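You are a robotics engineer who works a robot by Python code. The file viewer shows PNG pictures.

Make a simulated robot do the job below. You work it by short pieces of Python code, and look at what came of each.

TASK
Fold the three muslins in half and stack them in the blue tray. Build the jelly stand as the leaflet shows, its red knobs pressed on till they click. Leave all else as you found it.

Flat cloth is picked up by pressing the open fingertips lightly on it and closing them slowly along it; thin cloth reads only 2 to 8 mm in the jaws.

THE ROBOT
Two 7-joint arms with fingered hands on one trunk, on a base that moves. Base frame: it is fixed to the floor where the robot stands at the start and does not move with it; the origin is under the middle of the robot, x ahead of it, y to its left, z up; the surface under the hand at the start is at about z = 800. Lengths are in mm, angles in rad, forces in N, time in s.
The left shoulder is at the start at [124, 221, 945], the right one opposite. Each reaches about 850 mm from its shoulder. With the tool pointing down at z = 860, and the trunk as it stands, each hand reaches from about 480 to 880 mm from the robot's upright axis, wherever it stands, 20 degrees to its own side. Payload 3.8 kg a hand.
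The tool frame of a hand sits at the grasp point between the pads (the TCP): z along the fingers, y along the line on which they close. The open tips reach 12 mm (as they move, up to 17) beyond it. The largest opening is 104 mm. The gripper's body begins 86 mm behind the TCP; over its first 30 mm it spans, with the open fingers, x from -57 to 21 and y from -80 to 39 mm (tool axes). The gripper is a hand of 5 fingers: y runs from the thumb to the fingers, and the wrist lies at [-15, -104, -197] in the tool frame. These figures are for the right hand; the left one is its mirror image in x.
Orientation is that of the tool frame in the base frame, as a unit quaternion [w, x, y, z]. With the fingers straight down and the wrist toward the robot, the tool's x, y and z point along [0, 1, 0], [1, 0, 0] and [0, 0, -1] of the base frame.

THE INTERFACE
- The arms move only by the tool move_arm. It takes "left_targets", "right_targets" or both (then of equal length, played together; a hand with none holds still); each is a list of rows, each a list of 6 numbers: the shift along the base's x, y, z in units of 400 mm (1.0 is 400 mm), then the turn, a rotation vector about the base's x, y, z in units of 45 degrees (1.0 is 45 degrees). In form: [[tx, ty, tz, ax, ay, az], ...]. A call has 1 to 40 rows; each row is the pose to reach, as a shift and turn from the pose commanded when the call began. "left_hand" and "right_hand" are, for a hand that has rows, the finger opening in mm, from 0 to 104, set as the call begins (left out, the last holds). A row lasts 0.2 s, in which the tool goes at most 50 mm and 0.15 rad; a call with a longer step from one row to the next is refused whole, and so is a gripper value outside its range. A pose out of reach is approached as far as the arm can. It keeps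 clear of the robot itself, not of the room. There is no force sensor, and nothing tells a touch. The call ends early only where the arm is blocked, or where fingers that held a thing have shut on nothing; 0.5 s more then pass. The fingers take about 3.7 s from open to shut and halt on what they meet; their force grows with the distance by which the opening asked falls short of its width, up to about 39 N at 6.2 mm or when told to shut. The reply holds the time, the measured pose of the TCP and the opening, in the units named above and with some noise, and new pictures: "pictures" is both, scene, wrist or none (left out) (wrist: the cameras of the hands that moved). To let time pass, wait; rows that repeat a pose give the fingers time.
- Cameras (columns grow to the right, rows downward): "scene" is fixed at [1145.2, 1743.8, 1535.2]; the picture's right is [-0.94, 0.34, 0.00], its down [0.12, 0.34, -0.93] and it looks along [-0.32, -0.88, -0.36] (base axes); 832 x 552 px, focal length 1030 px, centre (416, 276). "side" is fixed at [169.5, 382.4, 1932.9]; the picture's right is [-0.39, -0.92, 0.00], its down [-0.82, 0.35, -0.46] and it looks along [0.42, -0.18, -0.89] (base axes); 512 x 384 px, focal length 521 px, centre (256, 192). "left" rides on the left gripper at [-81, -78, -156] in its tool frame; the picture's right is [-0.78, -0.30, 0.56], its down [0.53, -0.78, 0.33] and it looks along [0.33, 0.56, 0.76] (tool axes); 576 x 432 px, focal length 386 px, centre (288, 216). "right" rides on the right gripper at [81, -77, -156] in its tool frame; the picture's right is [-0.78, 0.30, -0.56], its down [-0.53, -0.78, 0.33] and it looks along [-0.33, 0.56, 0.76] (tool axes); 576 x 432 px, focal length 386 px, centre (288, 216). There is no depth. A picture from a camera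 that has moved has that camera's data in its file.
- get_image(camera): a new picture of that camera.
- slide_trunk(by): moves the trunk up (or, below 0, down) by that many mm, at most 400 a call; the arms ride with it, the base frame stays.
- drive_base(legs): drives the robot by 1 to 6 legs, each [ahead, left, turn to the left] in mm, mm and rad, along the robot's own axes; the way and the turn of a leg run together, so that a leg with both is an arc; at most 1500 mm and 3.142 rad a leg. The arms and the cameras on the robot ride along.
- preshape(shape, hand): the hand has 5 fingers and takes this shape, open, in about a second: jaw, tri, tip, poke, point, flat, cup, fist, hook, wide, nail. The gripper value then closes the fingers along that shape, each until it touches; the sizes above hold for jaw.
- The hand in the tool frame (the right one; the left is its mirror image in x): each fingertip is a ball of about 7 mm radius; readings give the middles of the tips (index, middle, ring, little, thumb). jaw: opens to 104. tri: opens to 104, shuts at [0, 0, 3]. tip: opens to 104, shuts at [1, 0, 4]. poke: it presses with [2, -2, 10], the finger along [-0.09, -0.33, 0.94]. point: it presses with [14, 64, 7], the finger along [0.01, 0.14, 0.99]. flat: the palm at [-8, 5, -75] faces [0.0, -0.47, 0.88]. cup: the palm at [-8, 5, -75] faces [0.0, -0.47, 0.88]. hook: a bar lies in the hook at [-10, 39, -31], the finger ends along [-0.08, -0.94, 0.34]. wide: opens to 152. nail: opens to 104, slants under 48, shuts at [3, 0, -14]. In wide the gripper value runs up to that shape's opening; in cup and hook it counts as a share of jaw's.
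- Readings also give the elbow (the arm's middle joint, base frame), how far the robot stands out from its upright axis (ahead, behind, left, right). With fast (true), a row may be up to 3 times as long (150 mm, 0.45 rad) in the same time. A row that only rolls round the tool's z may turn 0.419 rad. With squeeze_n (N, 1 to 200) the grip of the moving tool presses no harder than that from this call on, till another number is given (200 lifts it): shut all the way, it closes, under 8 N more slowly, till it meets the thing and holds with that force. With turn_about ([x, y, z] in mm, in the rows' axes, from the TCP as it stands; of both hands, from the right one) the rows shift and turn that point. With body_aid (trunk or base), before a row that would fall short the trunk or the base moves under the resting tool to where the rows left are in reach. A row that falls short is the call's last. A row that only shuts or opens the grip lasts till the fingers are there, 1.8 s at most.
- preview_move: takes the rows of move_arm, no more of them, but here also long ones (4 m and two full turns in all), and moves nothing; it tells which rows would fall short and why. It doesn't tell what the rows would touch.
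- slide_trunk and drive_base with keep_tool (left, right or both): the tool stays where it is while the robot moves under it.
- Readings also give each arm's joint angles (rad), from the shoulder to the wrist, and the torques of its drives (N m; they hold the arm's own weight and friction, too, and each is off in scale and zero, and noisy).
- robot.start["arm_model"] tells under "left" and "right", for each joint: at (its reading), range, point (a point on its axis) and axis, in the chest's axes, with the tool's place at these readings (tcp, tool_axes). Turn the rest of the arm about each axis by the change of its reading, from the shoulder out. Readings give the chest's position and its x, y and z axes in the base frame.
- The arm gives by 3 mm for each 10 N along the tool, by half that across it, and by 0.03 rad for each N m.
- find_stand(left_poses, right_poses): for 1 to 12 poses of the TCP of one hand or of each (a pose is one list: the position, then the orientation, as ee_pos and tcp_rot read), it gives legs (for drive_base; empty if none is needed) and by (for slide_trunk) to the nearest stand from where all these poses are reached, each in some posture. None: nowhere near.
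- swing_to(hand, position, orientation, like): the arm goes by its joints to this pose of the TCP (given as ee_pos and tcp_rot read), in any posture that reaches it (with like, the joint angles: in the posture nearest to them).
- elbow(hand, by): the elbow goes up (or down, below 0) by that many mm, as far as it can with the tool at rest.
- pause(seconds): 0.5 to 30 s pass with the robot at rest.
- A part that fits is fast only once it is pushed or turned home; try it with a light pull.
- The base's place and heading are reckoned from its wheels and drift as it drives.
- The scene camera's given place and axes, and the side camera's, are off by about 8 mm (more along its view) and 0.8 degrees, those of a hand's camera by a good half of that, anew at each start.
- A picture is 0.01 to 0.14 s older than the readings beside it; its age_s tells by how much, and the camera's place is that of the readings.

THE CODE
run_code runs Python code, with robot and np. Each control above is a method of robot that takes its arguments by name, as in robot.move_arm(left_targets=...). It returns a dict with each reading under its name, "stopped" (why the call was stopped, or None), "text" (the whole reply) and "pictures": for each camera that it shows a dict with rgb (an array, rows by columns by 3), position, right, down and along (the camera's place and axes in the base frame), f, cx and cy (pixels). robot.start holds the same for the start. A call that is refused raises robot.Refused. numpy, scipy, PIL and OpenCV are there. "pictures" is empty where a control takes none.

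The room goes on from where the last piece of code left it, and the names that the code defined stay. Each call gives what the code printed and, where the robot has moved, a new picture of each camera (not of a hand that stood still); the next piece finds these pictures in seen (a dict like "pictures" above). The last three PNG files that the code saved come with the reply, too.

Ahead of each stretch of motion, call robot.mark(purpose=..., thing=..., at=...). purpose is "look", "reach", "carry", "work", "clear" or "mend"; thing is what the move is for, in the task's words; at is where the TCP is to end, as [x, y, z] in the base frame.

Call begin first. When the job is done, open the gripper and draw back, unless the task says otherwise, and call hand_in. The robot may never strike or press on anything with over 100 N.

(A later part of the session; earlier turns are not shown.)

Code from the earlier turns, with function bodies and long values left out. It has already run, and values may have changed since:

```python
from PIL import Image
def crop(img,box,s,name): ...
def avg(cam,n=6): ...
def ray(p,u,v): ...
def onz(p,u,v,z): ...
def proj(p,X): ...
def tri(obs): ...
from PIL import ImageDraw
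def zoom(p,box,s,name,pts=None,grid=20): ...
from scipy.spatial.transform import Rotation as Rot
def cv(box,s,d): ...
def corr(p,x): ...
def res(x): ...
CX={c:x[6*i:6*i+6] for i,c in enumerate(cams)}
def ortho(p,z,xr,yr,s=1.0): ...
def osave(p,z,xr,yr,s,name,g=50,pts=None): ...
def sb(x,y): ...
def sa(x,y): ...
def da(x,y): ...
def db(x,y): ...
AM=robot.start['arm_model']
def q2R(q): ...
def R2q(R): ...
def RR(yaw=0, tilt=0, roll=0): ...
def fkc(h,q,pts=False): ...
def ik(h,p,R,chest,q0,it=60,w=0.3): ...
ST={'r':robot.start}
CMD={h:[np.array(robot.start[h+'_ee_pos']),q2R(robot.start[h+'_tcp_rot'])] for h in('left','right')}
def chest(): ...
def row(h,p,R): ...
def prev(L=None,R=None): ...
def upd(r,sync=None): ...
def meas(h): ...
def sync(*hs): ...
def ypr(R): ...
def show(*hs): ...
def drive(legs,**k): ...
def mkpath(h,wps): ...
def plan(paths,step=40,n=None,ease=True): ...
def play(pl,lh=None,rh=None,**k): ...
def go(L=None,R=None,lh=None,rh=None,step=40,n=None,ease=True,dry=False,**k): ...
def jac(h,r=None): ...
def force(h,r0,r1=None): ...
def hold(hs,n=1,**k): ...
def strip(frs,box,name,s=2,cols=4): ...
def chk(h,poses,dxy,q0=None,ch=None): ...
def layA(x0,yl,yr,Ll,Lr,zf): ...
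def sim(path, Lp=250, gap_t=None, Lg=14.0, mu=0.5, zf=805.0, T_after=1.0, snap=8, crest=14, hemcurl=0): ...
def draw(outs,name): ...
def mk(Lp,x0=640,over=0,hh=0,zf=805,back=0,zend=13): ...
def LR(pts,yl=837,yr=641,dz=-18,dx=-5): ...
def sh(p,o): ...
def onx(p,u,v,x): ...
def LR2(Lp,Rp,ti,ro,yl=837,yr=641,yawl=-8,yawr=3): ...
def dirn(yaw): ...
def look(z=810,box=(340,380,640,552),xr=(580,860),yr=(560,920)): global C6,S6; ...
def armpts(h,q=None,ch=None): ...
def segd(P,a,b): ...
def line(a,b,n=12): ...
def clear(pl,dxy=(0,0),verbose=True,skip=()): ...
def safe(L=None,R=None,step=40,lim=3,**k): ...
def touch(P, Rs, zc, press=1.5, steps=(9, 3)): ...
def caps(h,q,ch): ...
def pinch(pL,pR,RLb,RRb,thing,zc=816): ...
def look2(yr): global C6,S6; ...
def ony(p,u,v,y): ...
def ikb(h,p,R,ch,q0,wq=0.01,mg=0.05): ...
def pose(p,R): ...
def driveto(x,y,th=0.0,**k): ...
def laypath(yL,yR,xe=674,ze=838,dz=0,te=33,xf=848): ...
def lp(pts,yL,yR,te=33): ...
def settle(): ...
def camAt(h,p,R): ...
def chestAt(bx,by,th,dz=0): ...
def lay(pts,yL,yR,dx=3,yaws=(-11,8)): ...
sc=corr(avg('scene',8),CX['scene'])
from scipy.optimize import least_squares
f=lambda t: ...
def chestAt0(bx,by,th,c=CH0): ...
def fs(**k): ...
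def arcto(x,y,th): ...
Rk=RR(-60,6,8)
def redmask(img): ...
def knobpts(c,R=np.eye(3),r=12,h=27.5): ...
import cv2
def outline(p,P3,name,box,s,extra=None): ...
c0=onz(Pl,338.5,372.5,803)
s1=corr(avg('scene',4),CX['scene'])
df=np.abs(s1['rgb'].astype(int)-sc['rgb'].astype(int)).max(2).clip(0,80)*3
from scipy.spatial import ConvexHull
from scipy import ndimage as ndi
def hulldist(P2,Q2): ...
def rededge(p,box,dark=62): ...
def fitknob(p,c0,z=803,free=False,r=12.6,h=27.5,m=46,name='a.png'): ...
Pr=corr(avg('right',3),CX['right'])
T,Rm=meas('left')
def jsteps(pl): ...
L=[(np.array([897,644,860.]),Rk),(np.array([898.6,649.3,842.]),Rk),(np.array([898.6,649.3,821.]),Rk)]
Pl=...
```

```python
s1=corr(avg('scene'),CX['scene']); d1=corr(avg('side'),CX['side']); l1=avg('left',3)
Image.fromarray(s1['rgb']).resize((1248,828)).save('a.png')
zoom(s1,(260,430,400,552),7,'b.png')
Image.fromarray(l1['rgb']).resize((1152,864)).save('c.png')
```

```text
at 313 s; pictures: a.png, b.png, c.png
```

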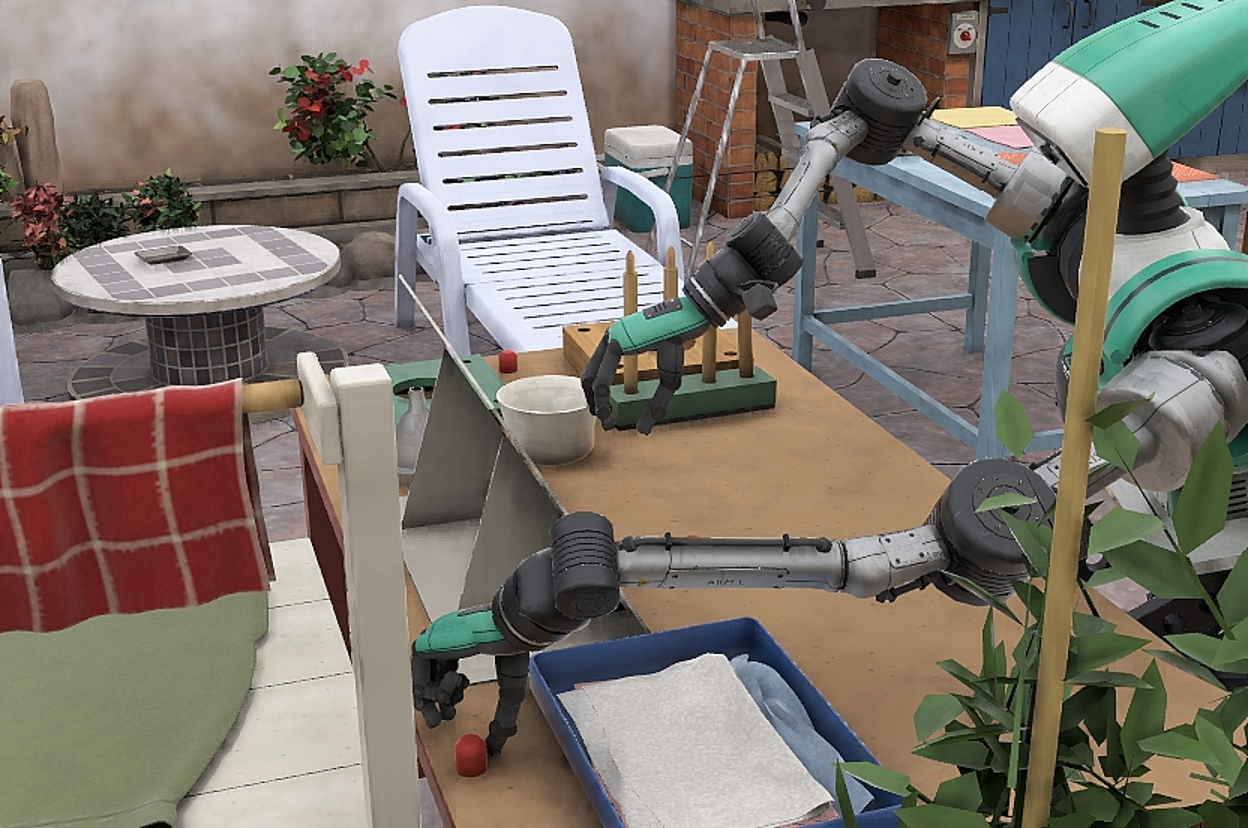

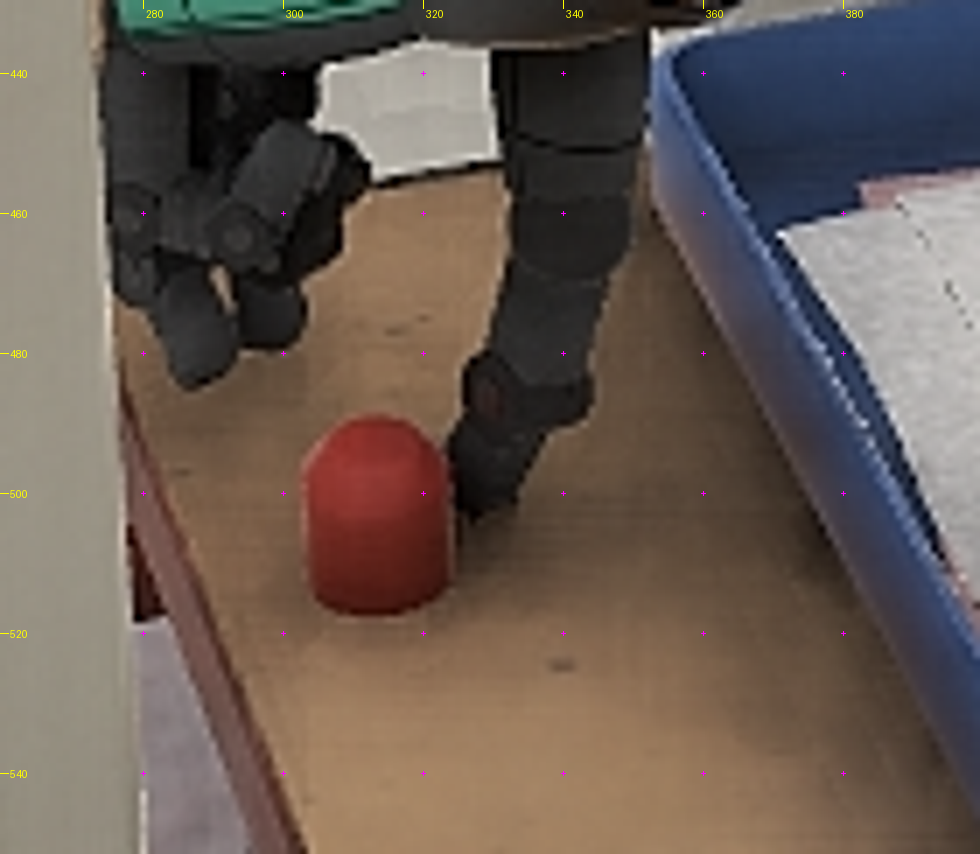

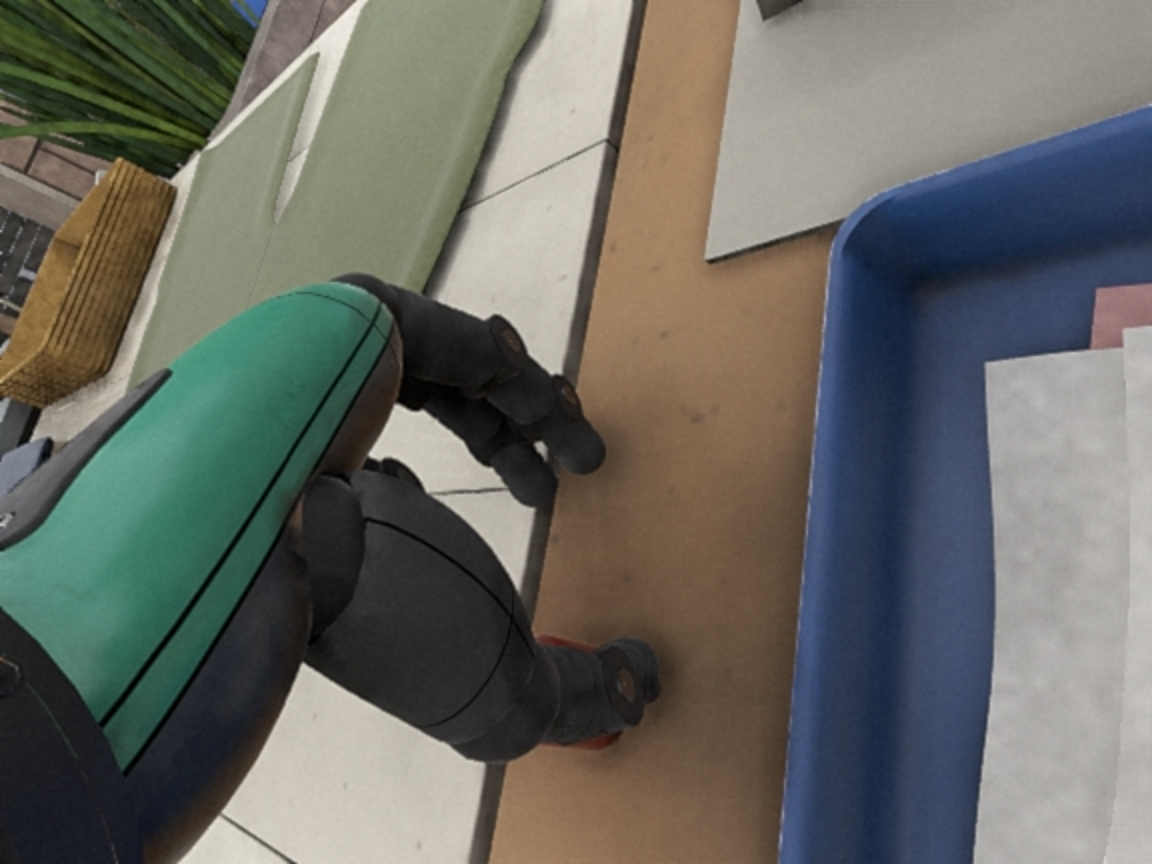

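```python
print(fitknob(s1,np.array([903,683.]),z=798,name='a.png'))
p0,R=meas('left')
tips=np.array(ST['r']['left_fingertips'])@R.T+p0
print(tips.round(1))
print(proj(s1,tips-[0,0,4]).round(1))
outline(s1,[tips-[0,0,4]],'b.png',(260,430,400,552),7)
outline(l1,[knobpts(np.array([903,683,803.])),tips],'c.png',(200,150,400,432),4)
```

```text
(array([904.4, 682.8]), 0.34)
[[907.  618.3 818.4]
 [921.6 627.3 821. ]
 [907.1 668.9 877.4]
 [914.5 675.8 885.7]
 [883.5 676.4 814.2]]
[[298.8 474. ]
 [289.2 478.1]
 [306.3 453.6]
 [301.4 451.7]
 [328.7 497.1]]
at 313 s; pictures: a.png, b.png, c.png
```

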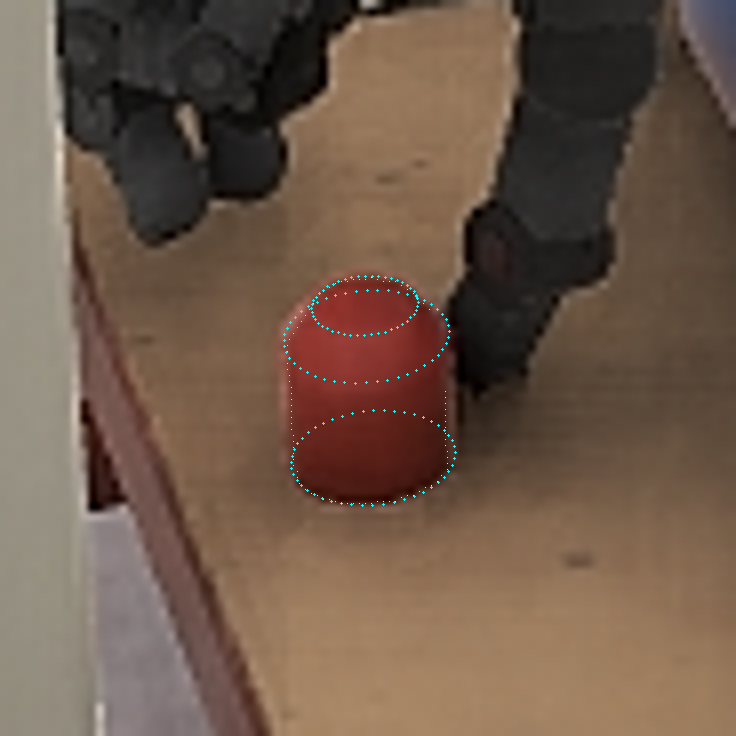

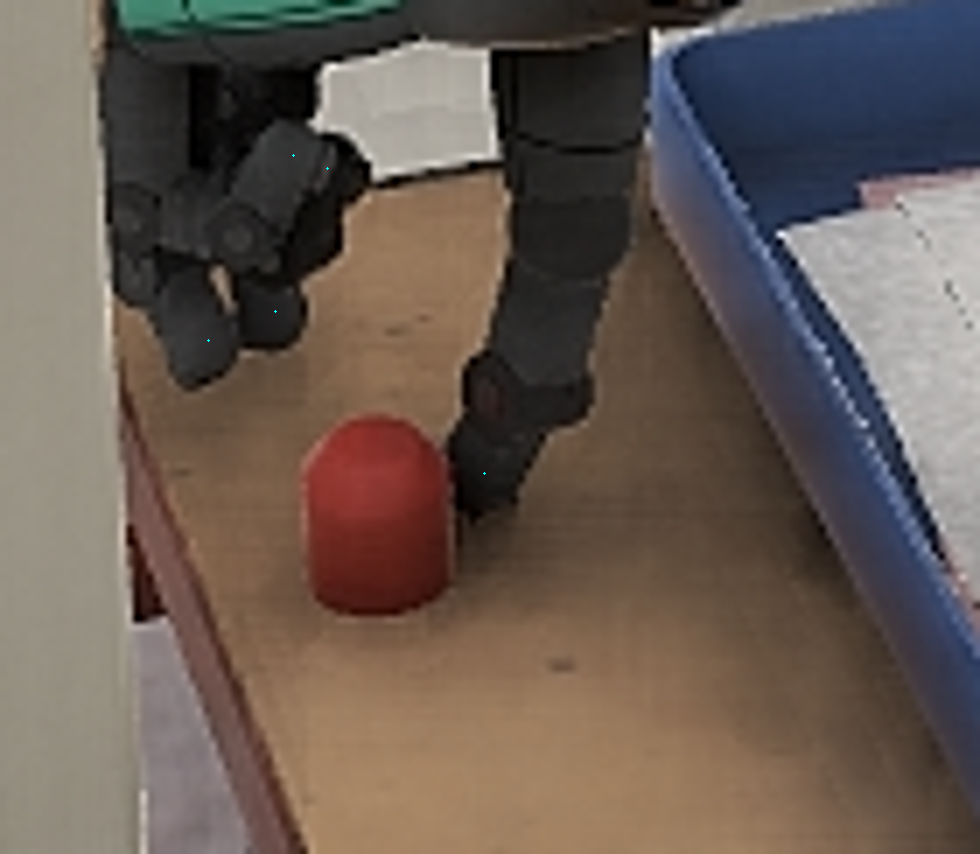

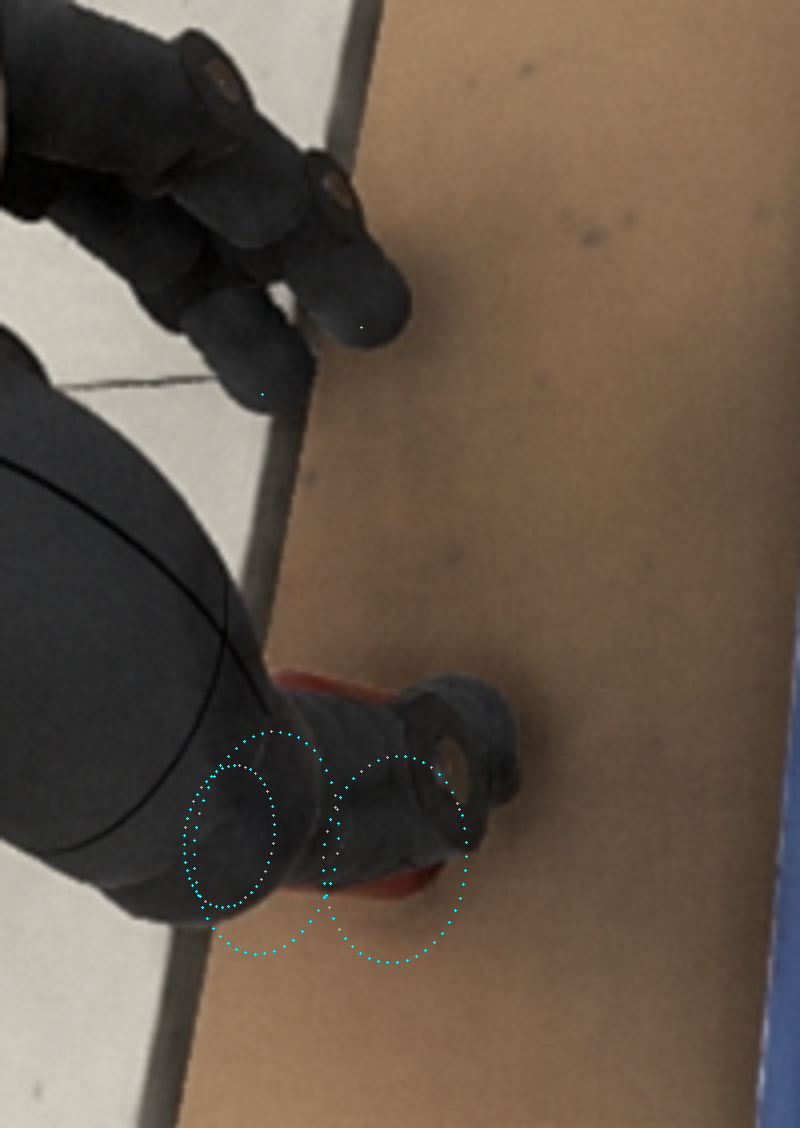

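```python
Rk=RR(-60,6,8)
c=np.array([903.5,677.0])
robot.mark(purpose='mend',thing='red knob',at=[c[0],c[1],821])
p0=CMD['left'][0]
L=[(p0+[-3,0,18],Rk),(p0+[-2,3,42],Rk),(np.r_[c,866],Rk)]
if safe(L=L,step=25):
    r=go(L=L,step=25,lh=54); print(r['stopped']); show('left')
    l1=avg('left',3); s1=corr(avg('scene',4),CX['scene'])
    print(fitknob(s1,np.array([903,683.]),z=798,name='a.png'))
    print(fitknob(l1,c,z=803,name='b.png'))
```

```text
clear {} ikerr {'left': np.float64(0.0)} {'left': array([ 1.47,  0.74, -0.69,  0.64,  1.43, -1.17, -1.02])}
None
left [903.5 677.5 865.2] ypr [-60.    6.1   8. ] gap 52.3 dev [ 0.   0.5 -0.8] q [1.463, 0.742, -0.668, 0.639, 1.419, -1.18, -1.025] tq [14.54, 1.89, 7.04, 5.04, 0.68, 0.3, 0.0] elbow [503.2, 800.0, 1016.9]
base [66.8, 549.8, -0.411] chest [102.7, 532.2, 1080.7] t 314.1
(array([904.8, 682.9]), 0.45)
(array([905.7, 677.1]), 1.81)
at 314 s; pictures: scene, left, side, a.png, b.png
```

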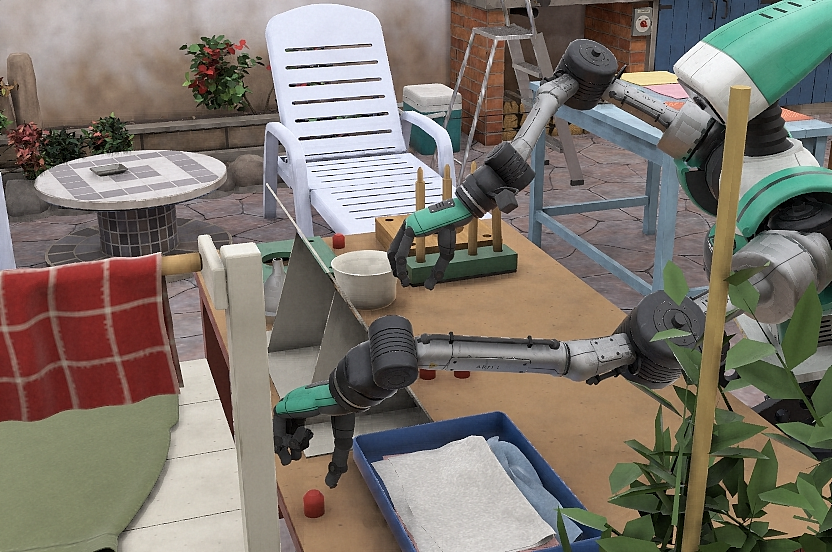

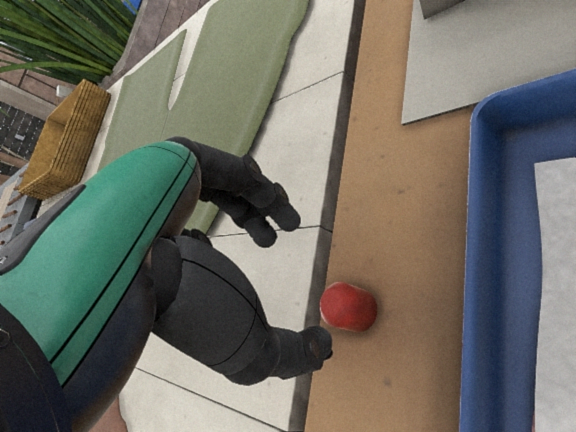

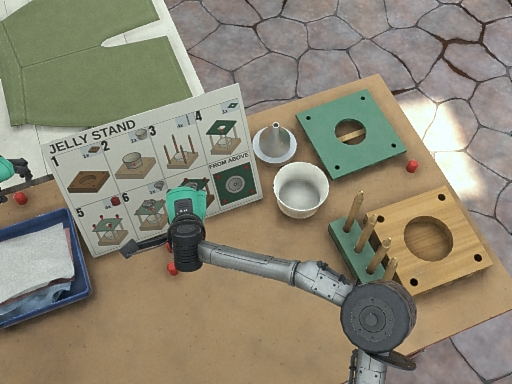

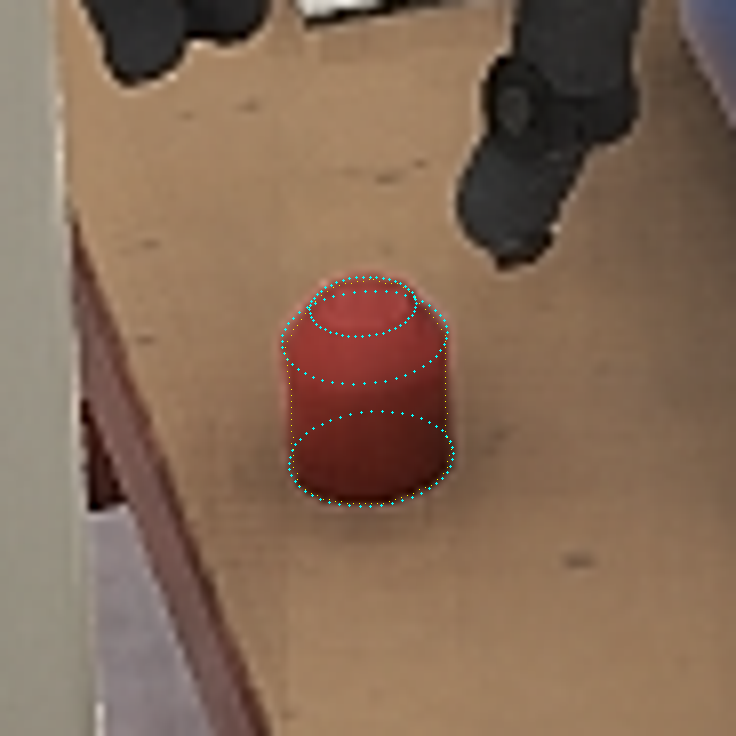

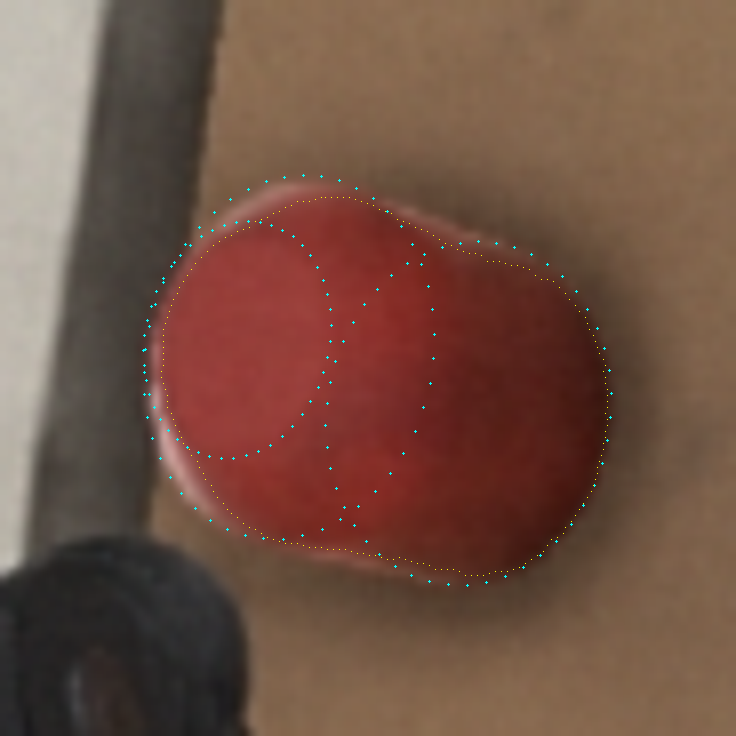

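```python
c=np.array([905.0,679.3])
robot.mark(purpose='reach',thing='red knob',at=[c[0],c[1],821])
r=go(L=[(np.r_[c,850],Rk),(np.r_[c,821.5],Rk)],step=16); print(r['stopped']); show('left')
l1=avg('left',2); s1=corr(avg('scene',3),CX['scene'])
print(fitknob(s1,np.array([904,683.]),z=798,name=None))
print(fitknob(l1,c,z=803,name='b.png'))
```

```text
None
left [904.7 679.4 820.9] ypr [-60.    6.    8.1] gap 52.3 dev [-0.3  0.1 -0.6] q [1.407, 0.709, -0.644, 0.571, 1.431, -1.117, -1.103] tq [13.87, 2.76, 6.76, 5.52, 0.76, 0.33, 0.1] elbow [501.9, 792.0, 1003.0]
base [66.8, 549.8, -0.411] chest [102.6, 532.1, 1080.7] t 315.6
(array([904.8, 682.3]), 0.76)
(array([904.6, 676.6]), 2.62)
at 316 s; pictures: scene, left, side, b.png
```

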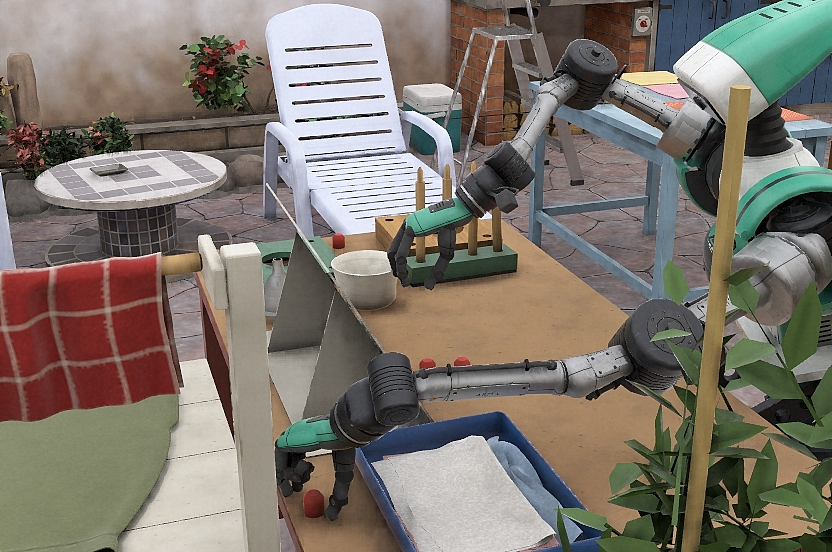

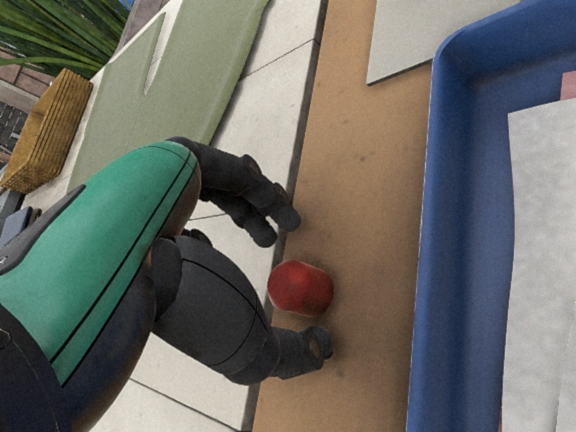

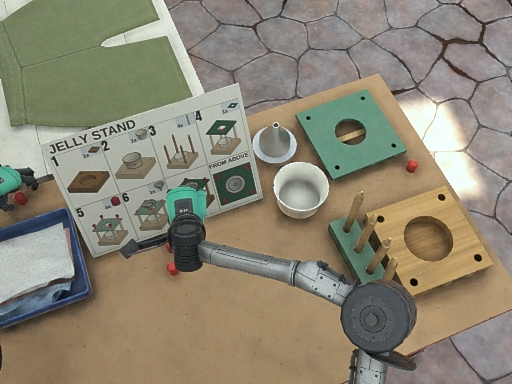

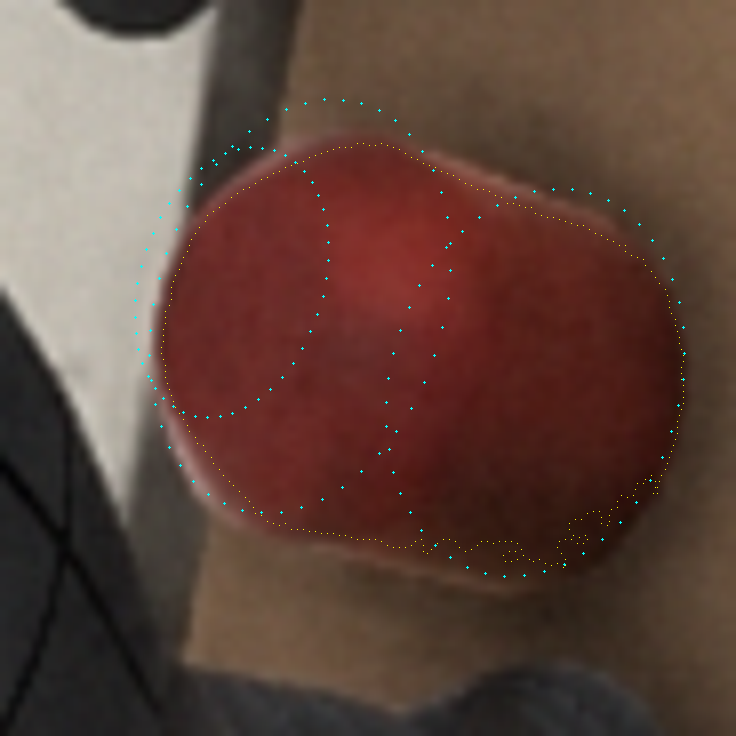

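```python
robot.mark(purpose='reach',thing='red knob',at=[c[0],c[1],821])
r=hold(['left'],1,lh=0,squeeze_n=14); print(r['stopped'],r['left_finger_gap'],r['left_fingertips'])
l1=avg('left',2)
```

```text
None 16.4 [[-9.2, 13.1, 3.8], [9.1, 14.6, 4.2], [25.0, -7.1, -61.2], [37.1, -8.7, -67.0], [0.0, -19.3, 3.6]]
at 318 s; pictures: scene, left, side
```

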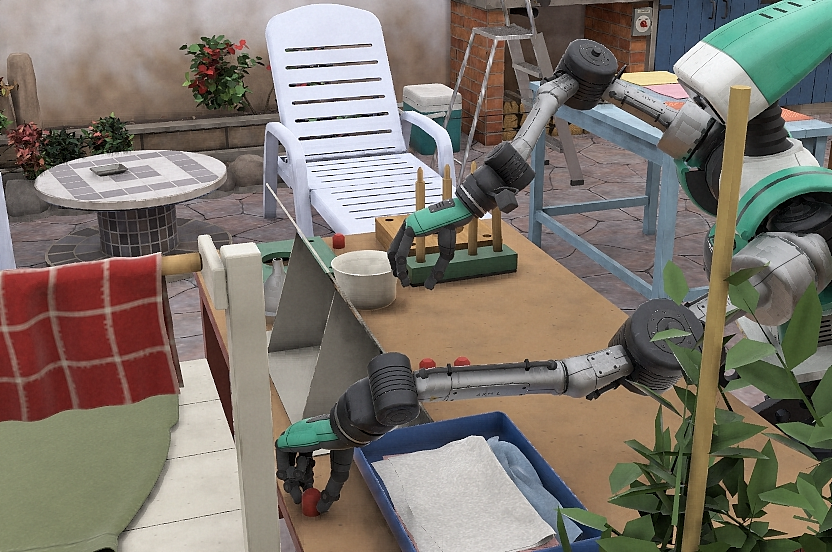

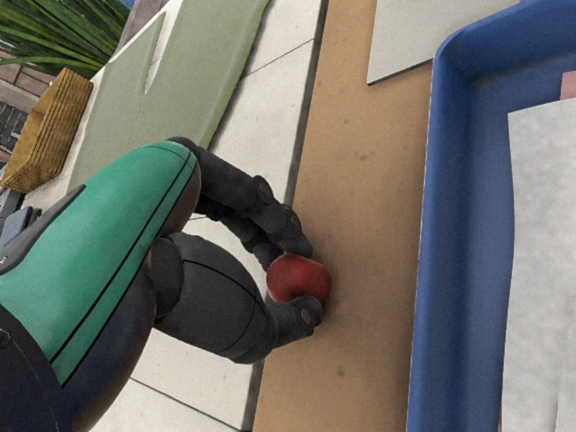

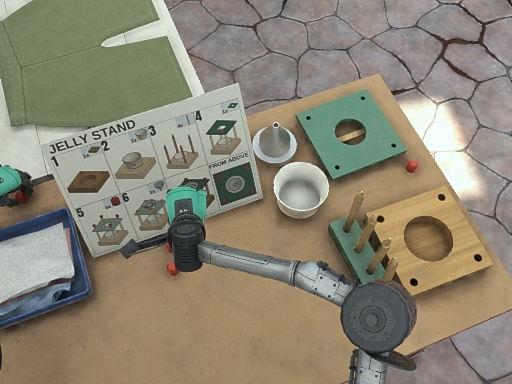

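```python
for h in('left','right'):
    print(h,np.array(AM[h]['range']).round(2).tolist(), AM[h]['at'])
print(robot.start['text'][:1500])
print(np.array(AM['right']['point']).round(0),np.array(AM['right']['axis']).round(2))
```

```text
left [[-1.15, 2.97], [-0.4, 2.57], [-2.57, 2.57], [0.03, 2.51], [-2.86, 2.86], [-2.01, 2.01], [-3.0, 3.0]] [2.68711, 1.20847, -1.40831, 1.81357, 1.63817, -1.77238, 0.60895]
right [[-1.15, 2.97], [-0.4, 2.57], [-2.57, 2.57], [0.03, 2.51], [-2.86, 2.86], [-2.01, 2.01], [-3.0, 3.0]] [2.83721, 0.76044, -1.37427, 1.6914, -1.37724, 1.89316, -2.16578]
clock: 0.0
left_ee_pos: [508.1, 308.8, 1058.0]
left_tcp_rot: [-0.001, 0.708, 0.707, 0.003]
left_finger_gap: 103.7
left_shape: jaw
left_fingertips: [[-6.9, 58.3, 2.9], [10.7, 58.6, 4.9], [27.8, 60.2, 0.0], [42.8, 56.7, -19.5], [0.1, -58.8, 2.3]]
left_joint angles: [2.688, 1.208, -1.408, 1.813, 1.639, -1.772, 0.609]
left_joint torques: [7.08, -4.05, 9.35, -2.01, -0.5, 0.38, 0.04]
left_elbow: [220.0, 484.0, 1032.9]
right_ee_pos: [470.0, -147.3, 1129.1]
right_tcp_rot: [0.002, 0.709, 0.705, -0.003]
right_finger_gap: 103.7
right_shape: jaw
right_fingertips: [[5.3, 58.1, 3.0], [-12.0, 59.0, 4.3], [-28.2, 59.4, -0.1], [-43.1, 57.4, -18.9], [-0.1, -58.7, 1.2]]
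right_joint angles: [2.838, 0.761, -1.374, 1.691, -1.377, 1.894, -2.166]
right_joint torques: [8.85, -1.83, 4.54, -3.33, -0.62, -0.57, -0.21]
right_elbow: [272.0, -401.1, 1123.1]
trunk travel left (down, up): [-56.0, 400.0]
robot x, y, heading: [5.8, 2.0, -0.002]
stands out: [580.0, 320.0, 550.0, 470.0]
chest position: [87.4, 0.1, 960.6]
chest axes: [[0.9149, 0.0, -0.4036], [0.0, 1.0, -0.0001], [0.4036, 0.0001, 0.9149]]
[[  40. -152.    0.]
 [  40. -221.    0.]
 [  59. -282.   61.]
 [ 103. -401.  223.]
 [ 109. -336.  310.]
 [ 106. -161.  447.]
 [ 154. -161.  420.]] [[ 0.   -1.    0.  ]
 [ 0.95  0.   -0.3 ]
 [ 0.22 -0.69  0.69]
 [-0.98 -0.14  0.17]
 [-0.01  0.79  0.62]
 [-0.4   0.56 -0.72]
 [ 0.87 -0.01 -0.49]]
at 318 s; pictures: none, as the robot has not moved
```

```python
def track(h,seq,ch,q0,n=4,verbose=False):
    q=np.array(q0,float); rg=np.array(AM[h]['range']); out=[]; prevp=None
    for name,p,R in seq:
        p=np.array(p,float)
        if prevp is None:
            q,e=ikb(h,p,R,ch,q)
        else:
            for t in np.linspace(0,1,n+1)[1:]:
                Rt=Rot.from_rotvec(t*Rot.from_matrix(R@prevR.T).as_rotvec()).as_matrix()@prevR
                q,e,mg,_=ik(h,prevp+t*(p-prevp),Rt,ch,q,it=16,w=0.1)
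        mg=np.minimum(q-rg[:,0],rg[:,1]-q); Pn=fkc(h,q,True)[2]@ch[1].T+ch[0]
        out.append((name,round(e,1),round(mg.min(),2),int(mg.argmin())+1,q.round(2),Pn[3].round(0)))
        prevp,prevR=p,R
        if verbose: print(out[-1])
    return out
def seqR(yb=85,yp=75):
    S=[('pre',(655,60,990),RR(yb)),('bowl',(655,60,865),RR(yb)),('up',(640,-130,940),RR(yb)),('rec',(420,-137,880),RR(yb)),('up',(420,-137,1070),RR(yp))]
    for P,Hh in (((515,22),(497,-220)),((460,22),(505,-60)),((406,22),(338,-213)),((352,22),(345,-53))):
        S+=[('p',P+(990,),RR(yp)),('pu',P+(1100,),RR(yp)),('hu',Hh+(1060,),RR(yp)),('h',Hh+(990,),RR(yp))]
    S+=[('o',(560,-120,1100),RR(40)),('plate',(682,-119,824),RR(0)),('pu',(682,-119,1060),RR(20)),('pl',(418,-209,1045),RR(87)),('pl',(418,-209,1005),RR(87)),('o',(600,-218,1080),RR(40)),('k4',(610,-218,821),RR(30)),('o',(600,-218,1080),RR(40)),('k4p',(497,-220,1025),RR(30))]
    return S
qr=np.array(ST['r']['right_joint angles'])
for b in [(30,0,0),(30,60,0),(0,60,0),(40,100,-0.1),(30,-40,0.1)]:
    o=track('right',seqR(),chestAt(*b),qr); print(b,'maxerr',max(x[1] for x in o),'minmarg',min((x[2],x[3],x[0]) for x in o))
o=track('right',seqR(),chestAt(30,30,0),qr,verbose=True)
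```

```text
(30, 0, 0) maxerr 563.5 minmarg (np.float64(0.02), 1, 'h')
(30, 60, 0) maxerr 594.8 minmarg (np.float64(0.02), 1, 'h')
(0, 60, 0) maxerr 555.5 minmarg (np.float64(0.02), 1, 'h')
(40, 100, -0.1) maxerr 543.9 minmarg (np.float64(0.02), 1, 'h')
(30, -40, 0.1) maxerr 564.0 minmarg (np.float64(0.02), 1, 'h')
('pre', np.float64(93.1), np.float64(0.05), 3, array([ 2.43,  0.11, -2.52,  1.09, -2.81, -0.96, -1.41]), array([ 359., -207., 1224.]))
('bowl', np.float64(104.8), np.float64(0.02), 3, array([ 2.28, -0.01, -2.55,  1.02, -2.84, -0.89, -1.41]), array([ 380., -173., 1183.]))
('up', np.float64(244.5), np.float64(0.02), 3, array([ 2.57,  0.41, -2.55,  1.26, -2.84, -1.13, -1.55]), array([ 324., -293., 1244.]))
('rec', np.float64(470.7), np.float64(0.02), 1, array([ 2.95,  1.01, -2.55,  2.18, -2.84, -0.97, -1.21]), array([ 201., -432., 1215.]))
('up', np.float64(361.5), np.float64(0.02), 1, array([ 2.95,  0.91, -2.55,  1.89, -2.84, -1.2 , -0.82]), array([ 211., -414., 1236.]))
('p', np.float64(90.5), np.float64(0.02), 1, array([ 2.95,  0.23, -2.55,  1.84, -2.84, -0.66, -1.17]), array([ 250., -243., 1324.]))
('pu', np.float64(117.7), np.float64(0.02), 1, array([ 2.95,  0.23, -2.55,  1.64, -2.84, -0.94, -0.99]), array([ 251., -242., 1324.]))
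('hu', np.float64(382.0), np.float64(0.02), 1, array([ 2.95,  0.93, -2.55,  1.6 , -2.84, -1.38, -1.1 ]), array([ 209., -416., 1233.]))
('h', np.float64(458.2), np.float64(0.02), 1, array([ 2.95,  1.06, -2.55,  1.68, -2.84, -1.33, -1.14]), array([ 196., -440., 1205.]))
('p', np.float64(114.3), np.float64(0.02), 1, array([ 2.95,  0.29, -2.55,  2.05, -2.84, -0.58, -1.1 ]), array([ 249., -261., 1320.]))
('pu', np.float64(204.4), np.float64(0.02), 1, array([ 2.95,  0.31, -2.55,  1.87, -2.84, -0.88, -0.89]), array([ 248., -267., 1319.]))
('hu', np.float64(210.0), np.float64(0.02), 1, array([ 2.95,  0.45, -2.55,  1.81, -2.84, -0.95, -1.07]), array([ 243., -305., 1307.]))
('h', np.float64(210.2), np.float64(0.02), 1, array([ 2.95,  0.45, -2.55,  1.95, -2.84, -0.77, -1.21]), array([ 243., -305., 1307.]))
('p', np.float64(191.9), np.float64(0.02), 1, array([ 2.95,  0.36, -2.55,  2.25, -2.84, -0.53, -0.99]), array([ 247., -279., 1316.]))
('pu', np.float64(284.6), np.float64(0.02), 1, array([ 2.95,  0.41, -2.52,  2.04, -2.84, -0.85, -0.74]), array([ 245., -292., 1312.]))
('hu', np.float64(553.4), np.float64(0.02), 1, array([ 2.95,  1.63, -2.06,  1.84, -2.84, -1.81, -0.64]), array([ 126., -486., 1075.]))
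('h', np.float64(447.9), np.float64(0.02), 5, array([ 1.25,  2.07, -0.66,  2.17, -2.84, -1.47, -1.11]), array([  15., -458., 1157.]))
('p', np.float64(124.7), np.float64(0.02), 2, array([ 0.22,  2.55,  0.56,  2.4 , -2.84, -0.49, -0.97]), array([ 136., -344., 1322.]))
('pu', np.float64(126.6), np.float64(0.02), 2, array([ 0.38,  2.55,  0.58,  2.17, -2.84, -0.85, -0.81]), array([  95., -343., 1323.]))
('hu', np.float64(87.5), np.float64(0.02), 2, array([ 0.55,  2.55,  0.29,  2.35, -2.84, -0.86, -1.04]), array([  60., -350., 1315.]))
('h', np.float64(80.8), np.float64(0.02), 2, array([ 0.43,  2.55,  0.25,  2.49, -2.84, -0.63, -1.18]), array([  89., -351., 1318.]))
('o', np.float64(196.7), np.float64(0.02), 2, array([ 0.11,  2.55,  0.16,  1.73, -2.84, -0.81, -0.7 ]), array([ 167., -353., 1311.]))
('plate', np.float64(363.3), np.float64(0.02), 2, array([-0.59,  2.55,  0.1 ,  1.75, -2.34,  0.12, -0.67]), array([ 307., -354., 1216.]))
('pu', np.float64(317.5), np.float64(0.02), 2, array([-0.22,  2.55,  0.13,  1.46, -2.84, -0.62, -0.38]), array([ 242., -354., 1278.]))
('pl', np.float64(103.7), np.float64(0.02), 2, array([ 0.34,  2.55, -0.14,  2.  , -2.84, -1.22, -1.67]), array([ 113., -360., 1313.]))
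('pl', np.float64(99.1), np.float64(0.02), 2, array([ 0.29,  2.55, -0.17,  2.07, -2.84, -1.12, -1.75]), array([ 125., -361., 1312.]))
('o', np.float64(130.7), np.float64(0.02), 2, array([-0.02,  2.55,  0.01,  1.56, -2.84, -0.88, -0.93]), array([ 197., -356., 1299.]))
('k4', np.float64(44.7), np.float64(0.02), 2, array([-0.47,  2.55,  0.08,  1.81, -2.76, -0.17, -1.25]), array([ 288., -355., 1238.]))
('o', np.float64(130.7), np.float64(0.02), 2, array([-0.02,  2.55,  0.01,  1.56, -2.84, -0.88, -0.93]), array([ 197., -356., 1299.]))
('k4p', np.float64(163.5), np.float64(0.02), 2, array([ 0.34,  2.55, -0.16,  2.1 , -2.84, -0.61, -0.84]), array([ 112., -361., 1312.]))
at 318 s; pictures: none, as the robot has not moved
```

```python
def sols(h,p,R,ch,n=30,seed=0):
    rs=np.random.RandomState(seed); rg=np.array(AM[h]['range']); out=[]
    for k in range(n):
        q0=rg[:,0]+(rg[:,1]-rg[:,0])*rs.uniform(.1,.9,7)
        q,e,mg,Pn=ik(h,p,R,ch,q0,it=80)
        if e<1 and not any(np.abs(q-o[0]).max()<0.35 for o in out): out.append((q,mg.min(),Pn[3]))
    return sorted(out,key=lambda o:-o[1])
ch=chestAt(30,30,0)
for nm,p,R in [('bowl85',(655,60,865),RR(85)),('bowl60',(655,60,865),RR(60)),('h75',(338,-213,990),RR(75)),('plate0',(682,-119,824),RR(0))]:
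    print(nm)
    for q,m,el in sols('right',p,R,ch)[:5]: print('  ',q.round(2),round(m,2),el.round(0))
```

```text
bowl85
   [ 1.82  0.27 -1.63  1.01 -1.05  1.08  2.26] 0.68 [ 398. -243. 1074.]
   [ 1.55  0.22 -1.11  1.01  1.6  -1.31 -0.81] 0.62 [ 394. -231. 1011.]
bowl60
   [ 1.47  0.32 -1.08  1.3   1.28 -1.2  -0.21] 0.72 [ 383. -259.  990.]
   [ 2.22  0.25 -2.25  1.3  -0.71  0.57  2.7 ] 0.3 [ 381. -242. 1170.]
h75
   [ 2.04  1.81 -1.34  2.42  2.27 -1.39 -0.62] 0.09 [  67. -484. 1068.]
   [-0.17  1.28  0.95  2.42  2.14 -1.56 -0.48] 0.09 [ 101. -480. 1009.]
   [-0.48  1.32  1.23  2.42 -0.95  1.49  2.61] 0.09 [  87. -483. 1031.]
   [ 1.1   2.09 -0.55  2.42 -0.58  1.13  2.23] 0.09 [  26. -455. 1175.]
plate0
   [ 1.84  0.72 -1.77  1.6  -2.11  1.03 -2.06] 0.75 [ 348. -363. 1076.]
   [ 1.4   0.69 -1.18  1.6   0.78 -1.27  0.88] 0.74 [ 337. -357.  987.]
   [ 1.14  0.55 -0.81  1.6   0.57 -1.41  0.69] 0.59 [ 327. -326.  928.]
   [ 0.93  0.26 -0.41  1.6   0.25 -1.54  0.4 ] 0.47 [ 312. -255.  869.]
   [-0.97  2.54  0.93  1.6   1.22 -0.8   1.22] 0.03 [ 352. -339. 1145.]
at 318 s; pictures: none, as the robot has not moved
```

```python
def seqR(yb=85,yp=75,ypl=87):
    S=[('pre',(655,60,990),RR(yb)),('bowl',(655,60,865),RR(yb)),('up',(640,-130,940),RR(yb)),('rec',(420,-137,880),RR(yp)),('up',(420,-137,1070),RR(yp))]
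    for P,Hh in (((515,22),(497,-220)),((460,22),(505,-60)),((406,22),(338,-213)),((352,22),(345,-53))):
        S+=[('p',P+(990,),RR(yp)),('pu',P+(1100,),RR(yp)),('hu',Hh+(1060,),RR(yp)),('h',Hh+(990,),RR(yp))]
    pp=(420-72*np.cos(np.radians(ypl)),-137-72*np.sin(np.radians(ypl)))
    S+=[('o',(560,-120,1100),RR(20)),('plate',(682,-119,824),RR(0)),('pu',(682,-119,1060),RR(0)),('pl',pp+(1045,),RR(ypl)),('pl',pp+(1005,),RR(ypl)),('o',(600,-218,1080),RR(30)),('k4',(610,-218,821),RR(30)),('o',(600,-218,1080),RR(30)),('k4p',(497,-220,1025),RR(30))]
    return S
qA=np.array([1.55,0.22,-1.11,1.01,1.6,-1.31,-0.81]); qB=np.array([1.9,.4,-1.7,1.3,-1.7,1.1,-2.6])
for b in [(30,30,0,0),(-20,30,0,0),(-20,60,0,60),(0,100,-.15,60),(0,0,0,100)]:
    for nm,q0,S in (('A',qA,seqR(70,55)),('B',qB,seqR(40,40,-3))):
        o=track('right',S,chestAt(*b),q0); print(b,nm,'maxerr',max((x[1],x[0]) for x in o),'minmarg',min((x[2],x[3],x[0]) for x in o),'elbow zmin',min(x[5][2] for x in o))
o=track('right',seqR(70,55),chestAt(-10,40,0,30),qA,verbose=True)
```

```text
(30, 30, 0, 0) A maxerr (np.float64(73.1), 'h') minmarg (np.float64(0.02), 4, 'h') elbow zmin 1008.0
(30, 30, 0, 0) B maxerr (np.float64(141.0), 'pl') minmarg (np.float64(0.02), 4, 'h') elbow zmin 1027.0
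(-20, 30, 0, 0) A maxerr (np.float64(0.1), 'pre') minmarg (np.float64(0.07), 4, 'h') elbow zmin 1028.0
(-20, 30, 0, 0) B maxerr (np.float64(82.5), 'up') minmarg (np.float64(0.02), 4, 'h') elbow zmin 1053.0
(-20, 60, 0, 60) A maxerr (np.float64(25.7), 'h') minmarg (np.float64(0.02), 4, 'h') elbow zmin 1056.0
(-20, 60, 0, 60) B maxerr (np.float64(142.2), 'pl') minmarg (np.float64(0.02), 4, 'h') elbow zmin 1076.0
(0, 100, -0.15, 60) A maxerr (np.float64(0.1), 'pre') minmarg (np.float64(0.03), 4, 'h') elbow zmin 1053.0
(0, 100, -0.15, 60) B maxerr (np.float64(151.1), 'up') minmarg (np.float64(0.02), 4, 'h') elbow zmin 1072.0
(0, 0, 0, 100) A maxerr (np.float64(74.3), 'h') minmarg (np.float64(0.02), 4, 'h') elbow zmin 1078.0
(0, 0, 0, 100) B maxerr (np.float64(185.5), 'pl') minmarg (np.float64(0.02), 4, 'h') elbow zmin 1124.0
('pre', np.float64(0.0), np.float64(0.57), 2, array([ 1.74,  0.17, -1.09,  0.86,  1.56, -1.34, -0.58]), array([ 361., -206., 1097.]))
('bowl', np.float64(0.0), np.float64(0.6), 2, array([ 1.54,  0.2 , -1.15,  0.91,  1.52, -1.15, -0.65]), array([ 353., -214., 1037.]))
('up', np.float64(0.0), np.float64(0.62), 6, array([ 1.57,  0.63, -1.03,  1.15,  1.68, -1.39, -0.79]), array([ 316., -335., 1058.]))
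('rec', np.float64(0.0), np.float64(0.21), 4, array([ 1.19,  1.39, -1.01,  2.3 ,  1.52, -0.96, -0.09]), array([ 141., -466., 1070.]))
('up', np.float64(0.0), np.float64(0.37), 4, array([ 1.59,  1.21, -0.79,  2.15,  1.83, -1.45,  0.02]), array([ 194., -448., 1096.]))
('p', np.float64(0.0), np.float64(0.67), 4, array([ 1.63,  0.66, -1.12,  1.84,  1.41, -1.3 ,  0.18]), array([ 315., -340., 1071.]))
('pu', np.float64(0.0), np.float64(0.56), 6, array([ 1.87,  0.58, -1.08,  1.68,  1.58, -1.45,  0.17]), array([ 326., -320., 1133.]))
('hu', np.float64(0.0), np.float64(0.56), 6, array([ 1.67,  1.22, -0.96,  1.8 ,  1.87, -1.45, -0.33]), array([ 192., -449., 1103.]))
('h', np.float64(0.0), np.float64(0.62), 4, array([ 1.54,  1.31, -1.02,  1.89,  1.84, -1.27, -0.39]), array([ 170., -458., 1090.]))
('p', np.float64(0.0), np.float64(0.45), 4, array([ 1.69,  0.76, -1.18,  2.06,  1.43, -1.27,  0.34]), array([ 299., -364., 1086.]))
('pu', np.float64(0.0), np.float64(0.58), 6, array([ 1.92,  0.67, -1.11,  1.9 ,  1.64, -1.43,  0.32]), array([ 311., -344., 1142.]))
('hu', np.float64(0.0), np.float64(0.65), 6, array([ 1.82,  0.88, -1.13,  1.86,  1.68, -1.35,  0.05]), array([ 276., -390., 1117.]))
('h', np.float64(0.0), np.float64(0.57), 4, array([ 1.7 ,  0.94, -1.2 ,  1.95,  1.59, -1.21,  0.04]), array([ 263., -403., 1093.]))
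('p', np.float64(0.0), np.float64(0.26), 4, array([ 1.76,  0.84, -1.24,  2.25,  1.45, -1.24,  0.48]), array([ 285., -382., 1103.]))
('pu', np.float64(0.0), np.float64(0.44), 4, array([ 1.98,  0.75, -1.13,  2.08,  1.7 , -1.4 ,  0.45]), array([ 295., -362., 1155.]))
('hu', np.float64(0.0), np.float64(0.17), 4, array([ 1.76,  1.75, -0.96,  2.34,  2.17, -1.34, -0.26]), array([  43., -475., 1120.]))
('h', np.float64(0.0), np.float64(0.06), 4, array([ 1.69,  1.86, -1.14,  2.45,  2.07, -1.14, -0.37]), array([  12., -470., 1121.]))
('p', np.float64(0.0), np.float64(0.09), 4, array([ 1.73,  0.87, -1.18,  2.43,  1.43, -1.29,  0.63]), array([ 279., -388., 1098.]))
('pu', np.float64(0.0), np.float64(0.28), 4, array([ 1.98,  0.78, -1.06,  2.24,  1.73, -1.44,  0.59]), array([ 289., -369., 1156.]))
('hu', np.float64(0.0), np.float64(0.1), 4, array([ 1.86,  1.14, -1.02,  2.41,  1.81, -1.35,  0.4 ]), array([ 214., -437., 1126.]))
('h', np.float64(22.3), np.float64(0.02), 4, array([ 1.72,  1.23, -1.13,  2.49,  1.62, -1.2 ,  0.39]), array([ 194., -449., 1104.]))
('o', np.float64(0.0), np.float64(0.53), 6, array([ 1.97,  0.87, -1.21,  1.75,  1.44, -1.48,  0.53]), array([ 273., -389., 1147.]))
('plate', np.float64(0.0), np.float64(0.96), 6, array([ 1.59,  0.63, -1.48,  1.37,  0.92, -1.04,  0.89]), array([ 316., -332., 1050.]))
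('pu', np.float64(0.0), np.float64(0.6), 6, array([ 1.95,  0.57, -1.33,  1.27,  1.18, -1.41,  0.68]), array([ 326., -316., 1147.]))
('pl', np.float64(0.0), np.float64(0.45), 6, array([ 1.69,  1.33, -1.03,  1.92,  2.2 , -1.55, -0.81]), array([ 164., -461., 1107.]))
('pl', np.float64(0.0), np.float64(0.54), 6, array([ 1.61,  1.38, -1.06,  1.97,  2.17, -1.47, -0.87]), array([ 151., -465., 1100.]))
('o', np.float64(0.0), np.float64(0.61), 6, array([ 1.88,  0.98, -1.16,  1.51,  1.57, -1.4 ,  0.02]), array([ 253., -410., 1127.]))
('k4', np.float64(0.0), np.float64(0.92), 4, array([ 1.44,  1.05, -1.33,  1.59,  1.39, -0.85,  0.  ]), array([ 230., -422., 1048.]))
('o', np.float64(0.0), np.float64(0.6), 6, array([ 1.87,  0.98, -1.15,  1.51,  1.57, -1.4 ,  0.02]), array([ 254., -410., 1126.]))
('k4p', np.float64(0.0), np.float64(0.49), 4, array([ 1.75,  1.35, -1.15,  2.03,  1.62, -1.27,  0.18]), array([ 160., -462., 1109.]))
at 318 s; pictures: none, as the robot has not moved
```

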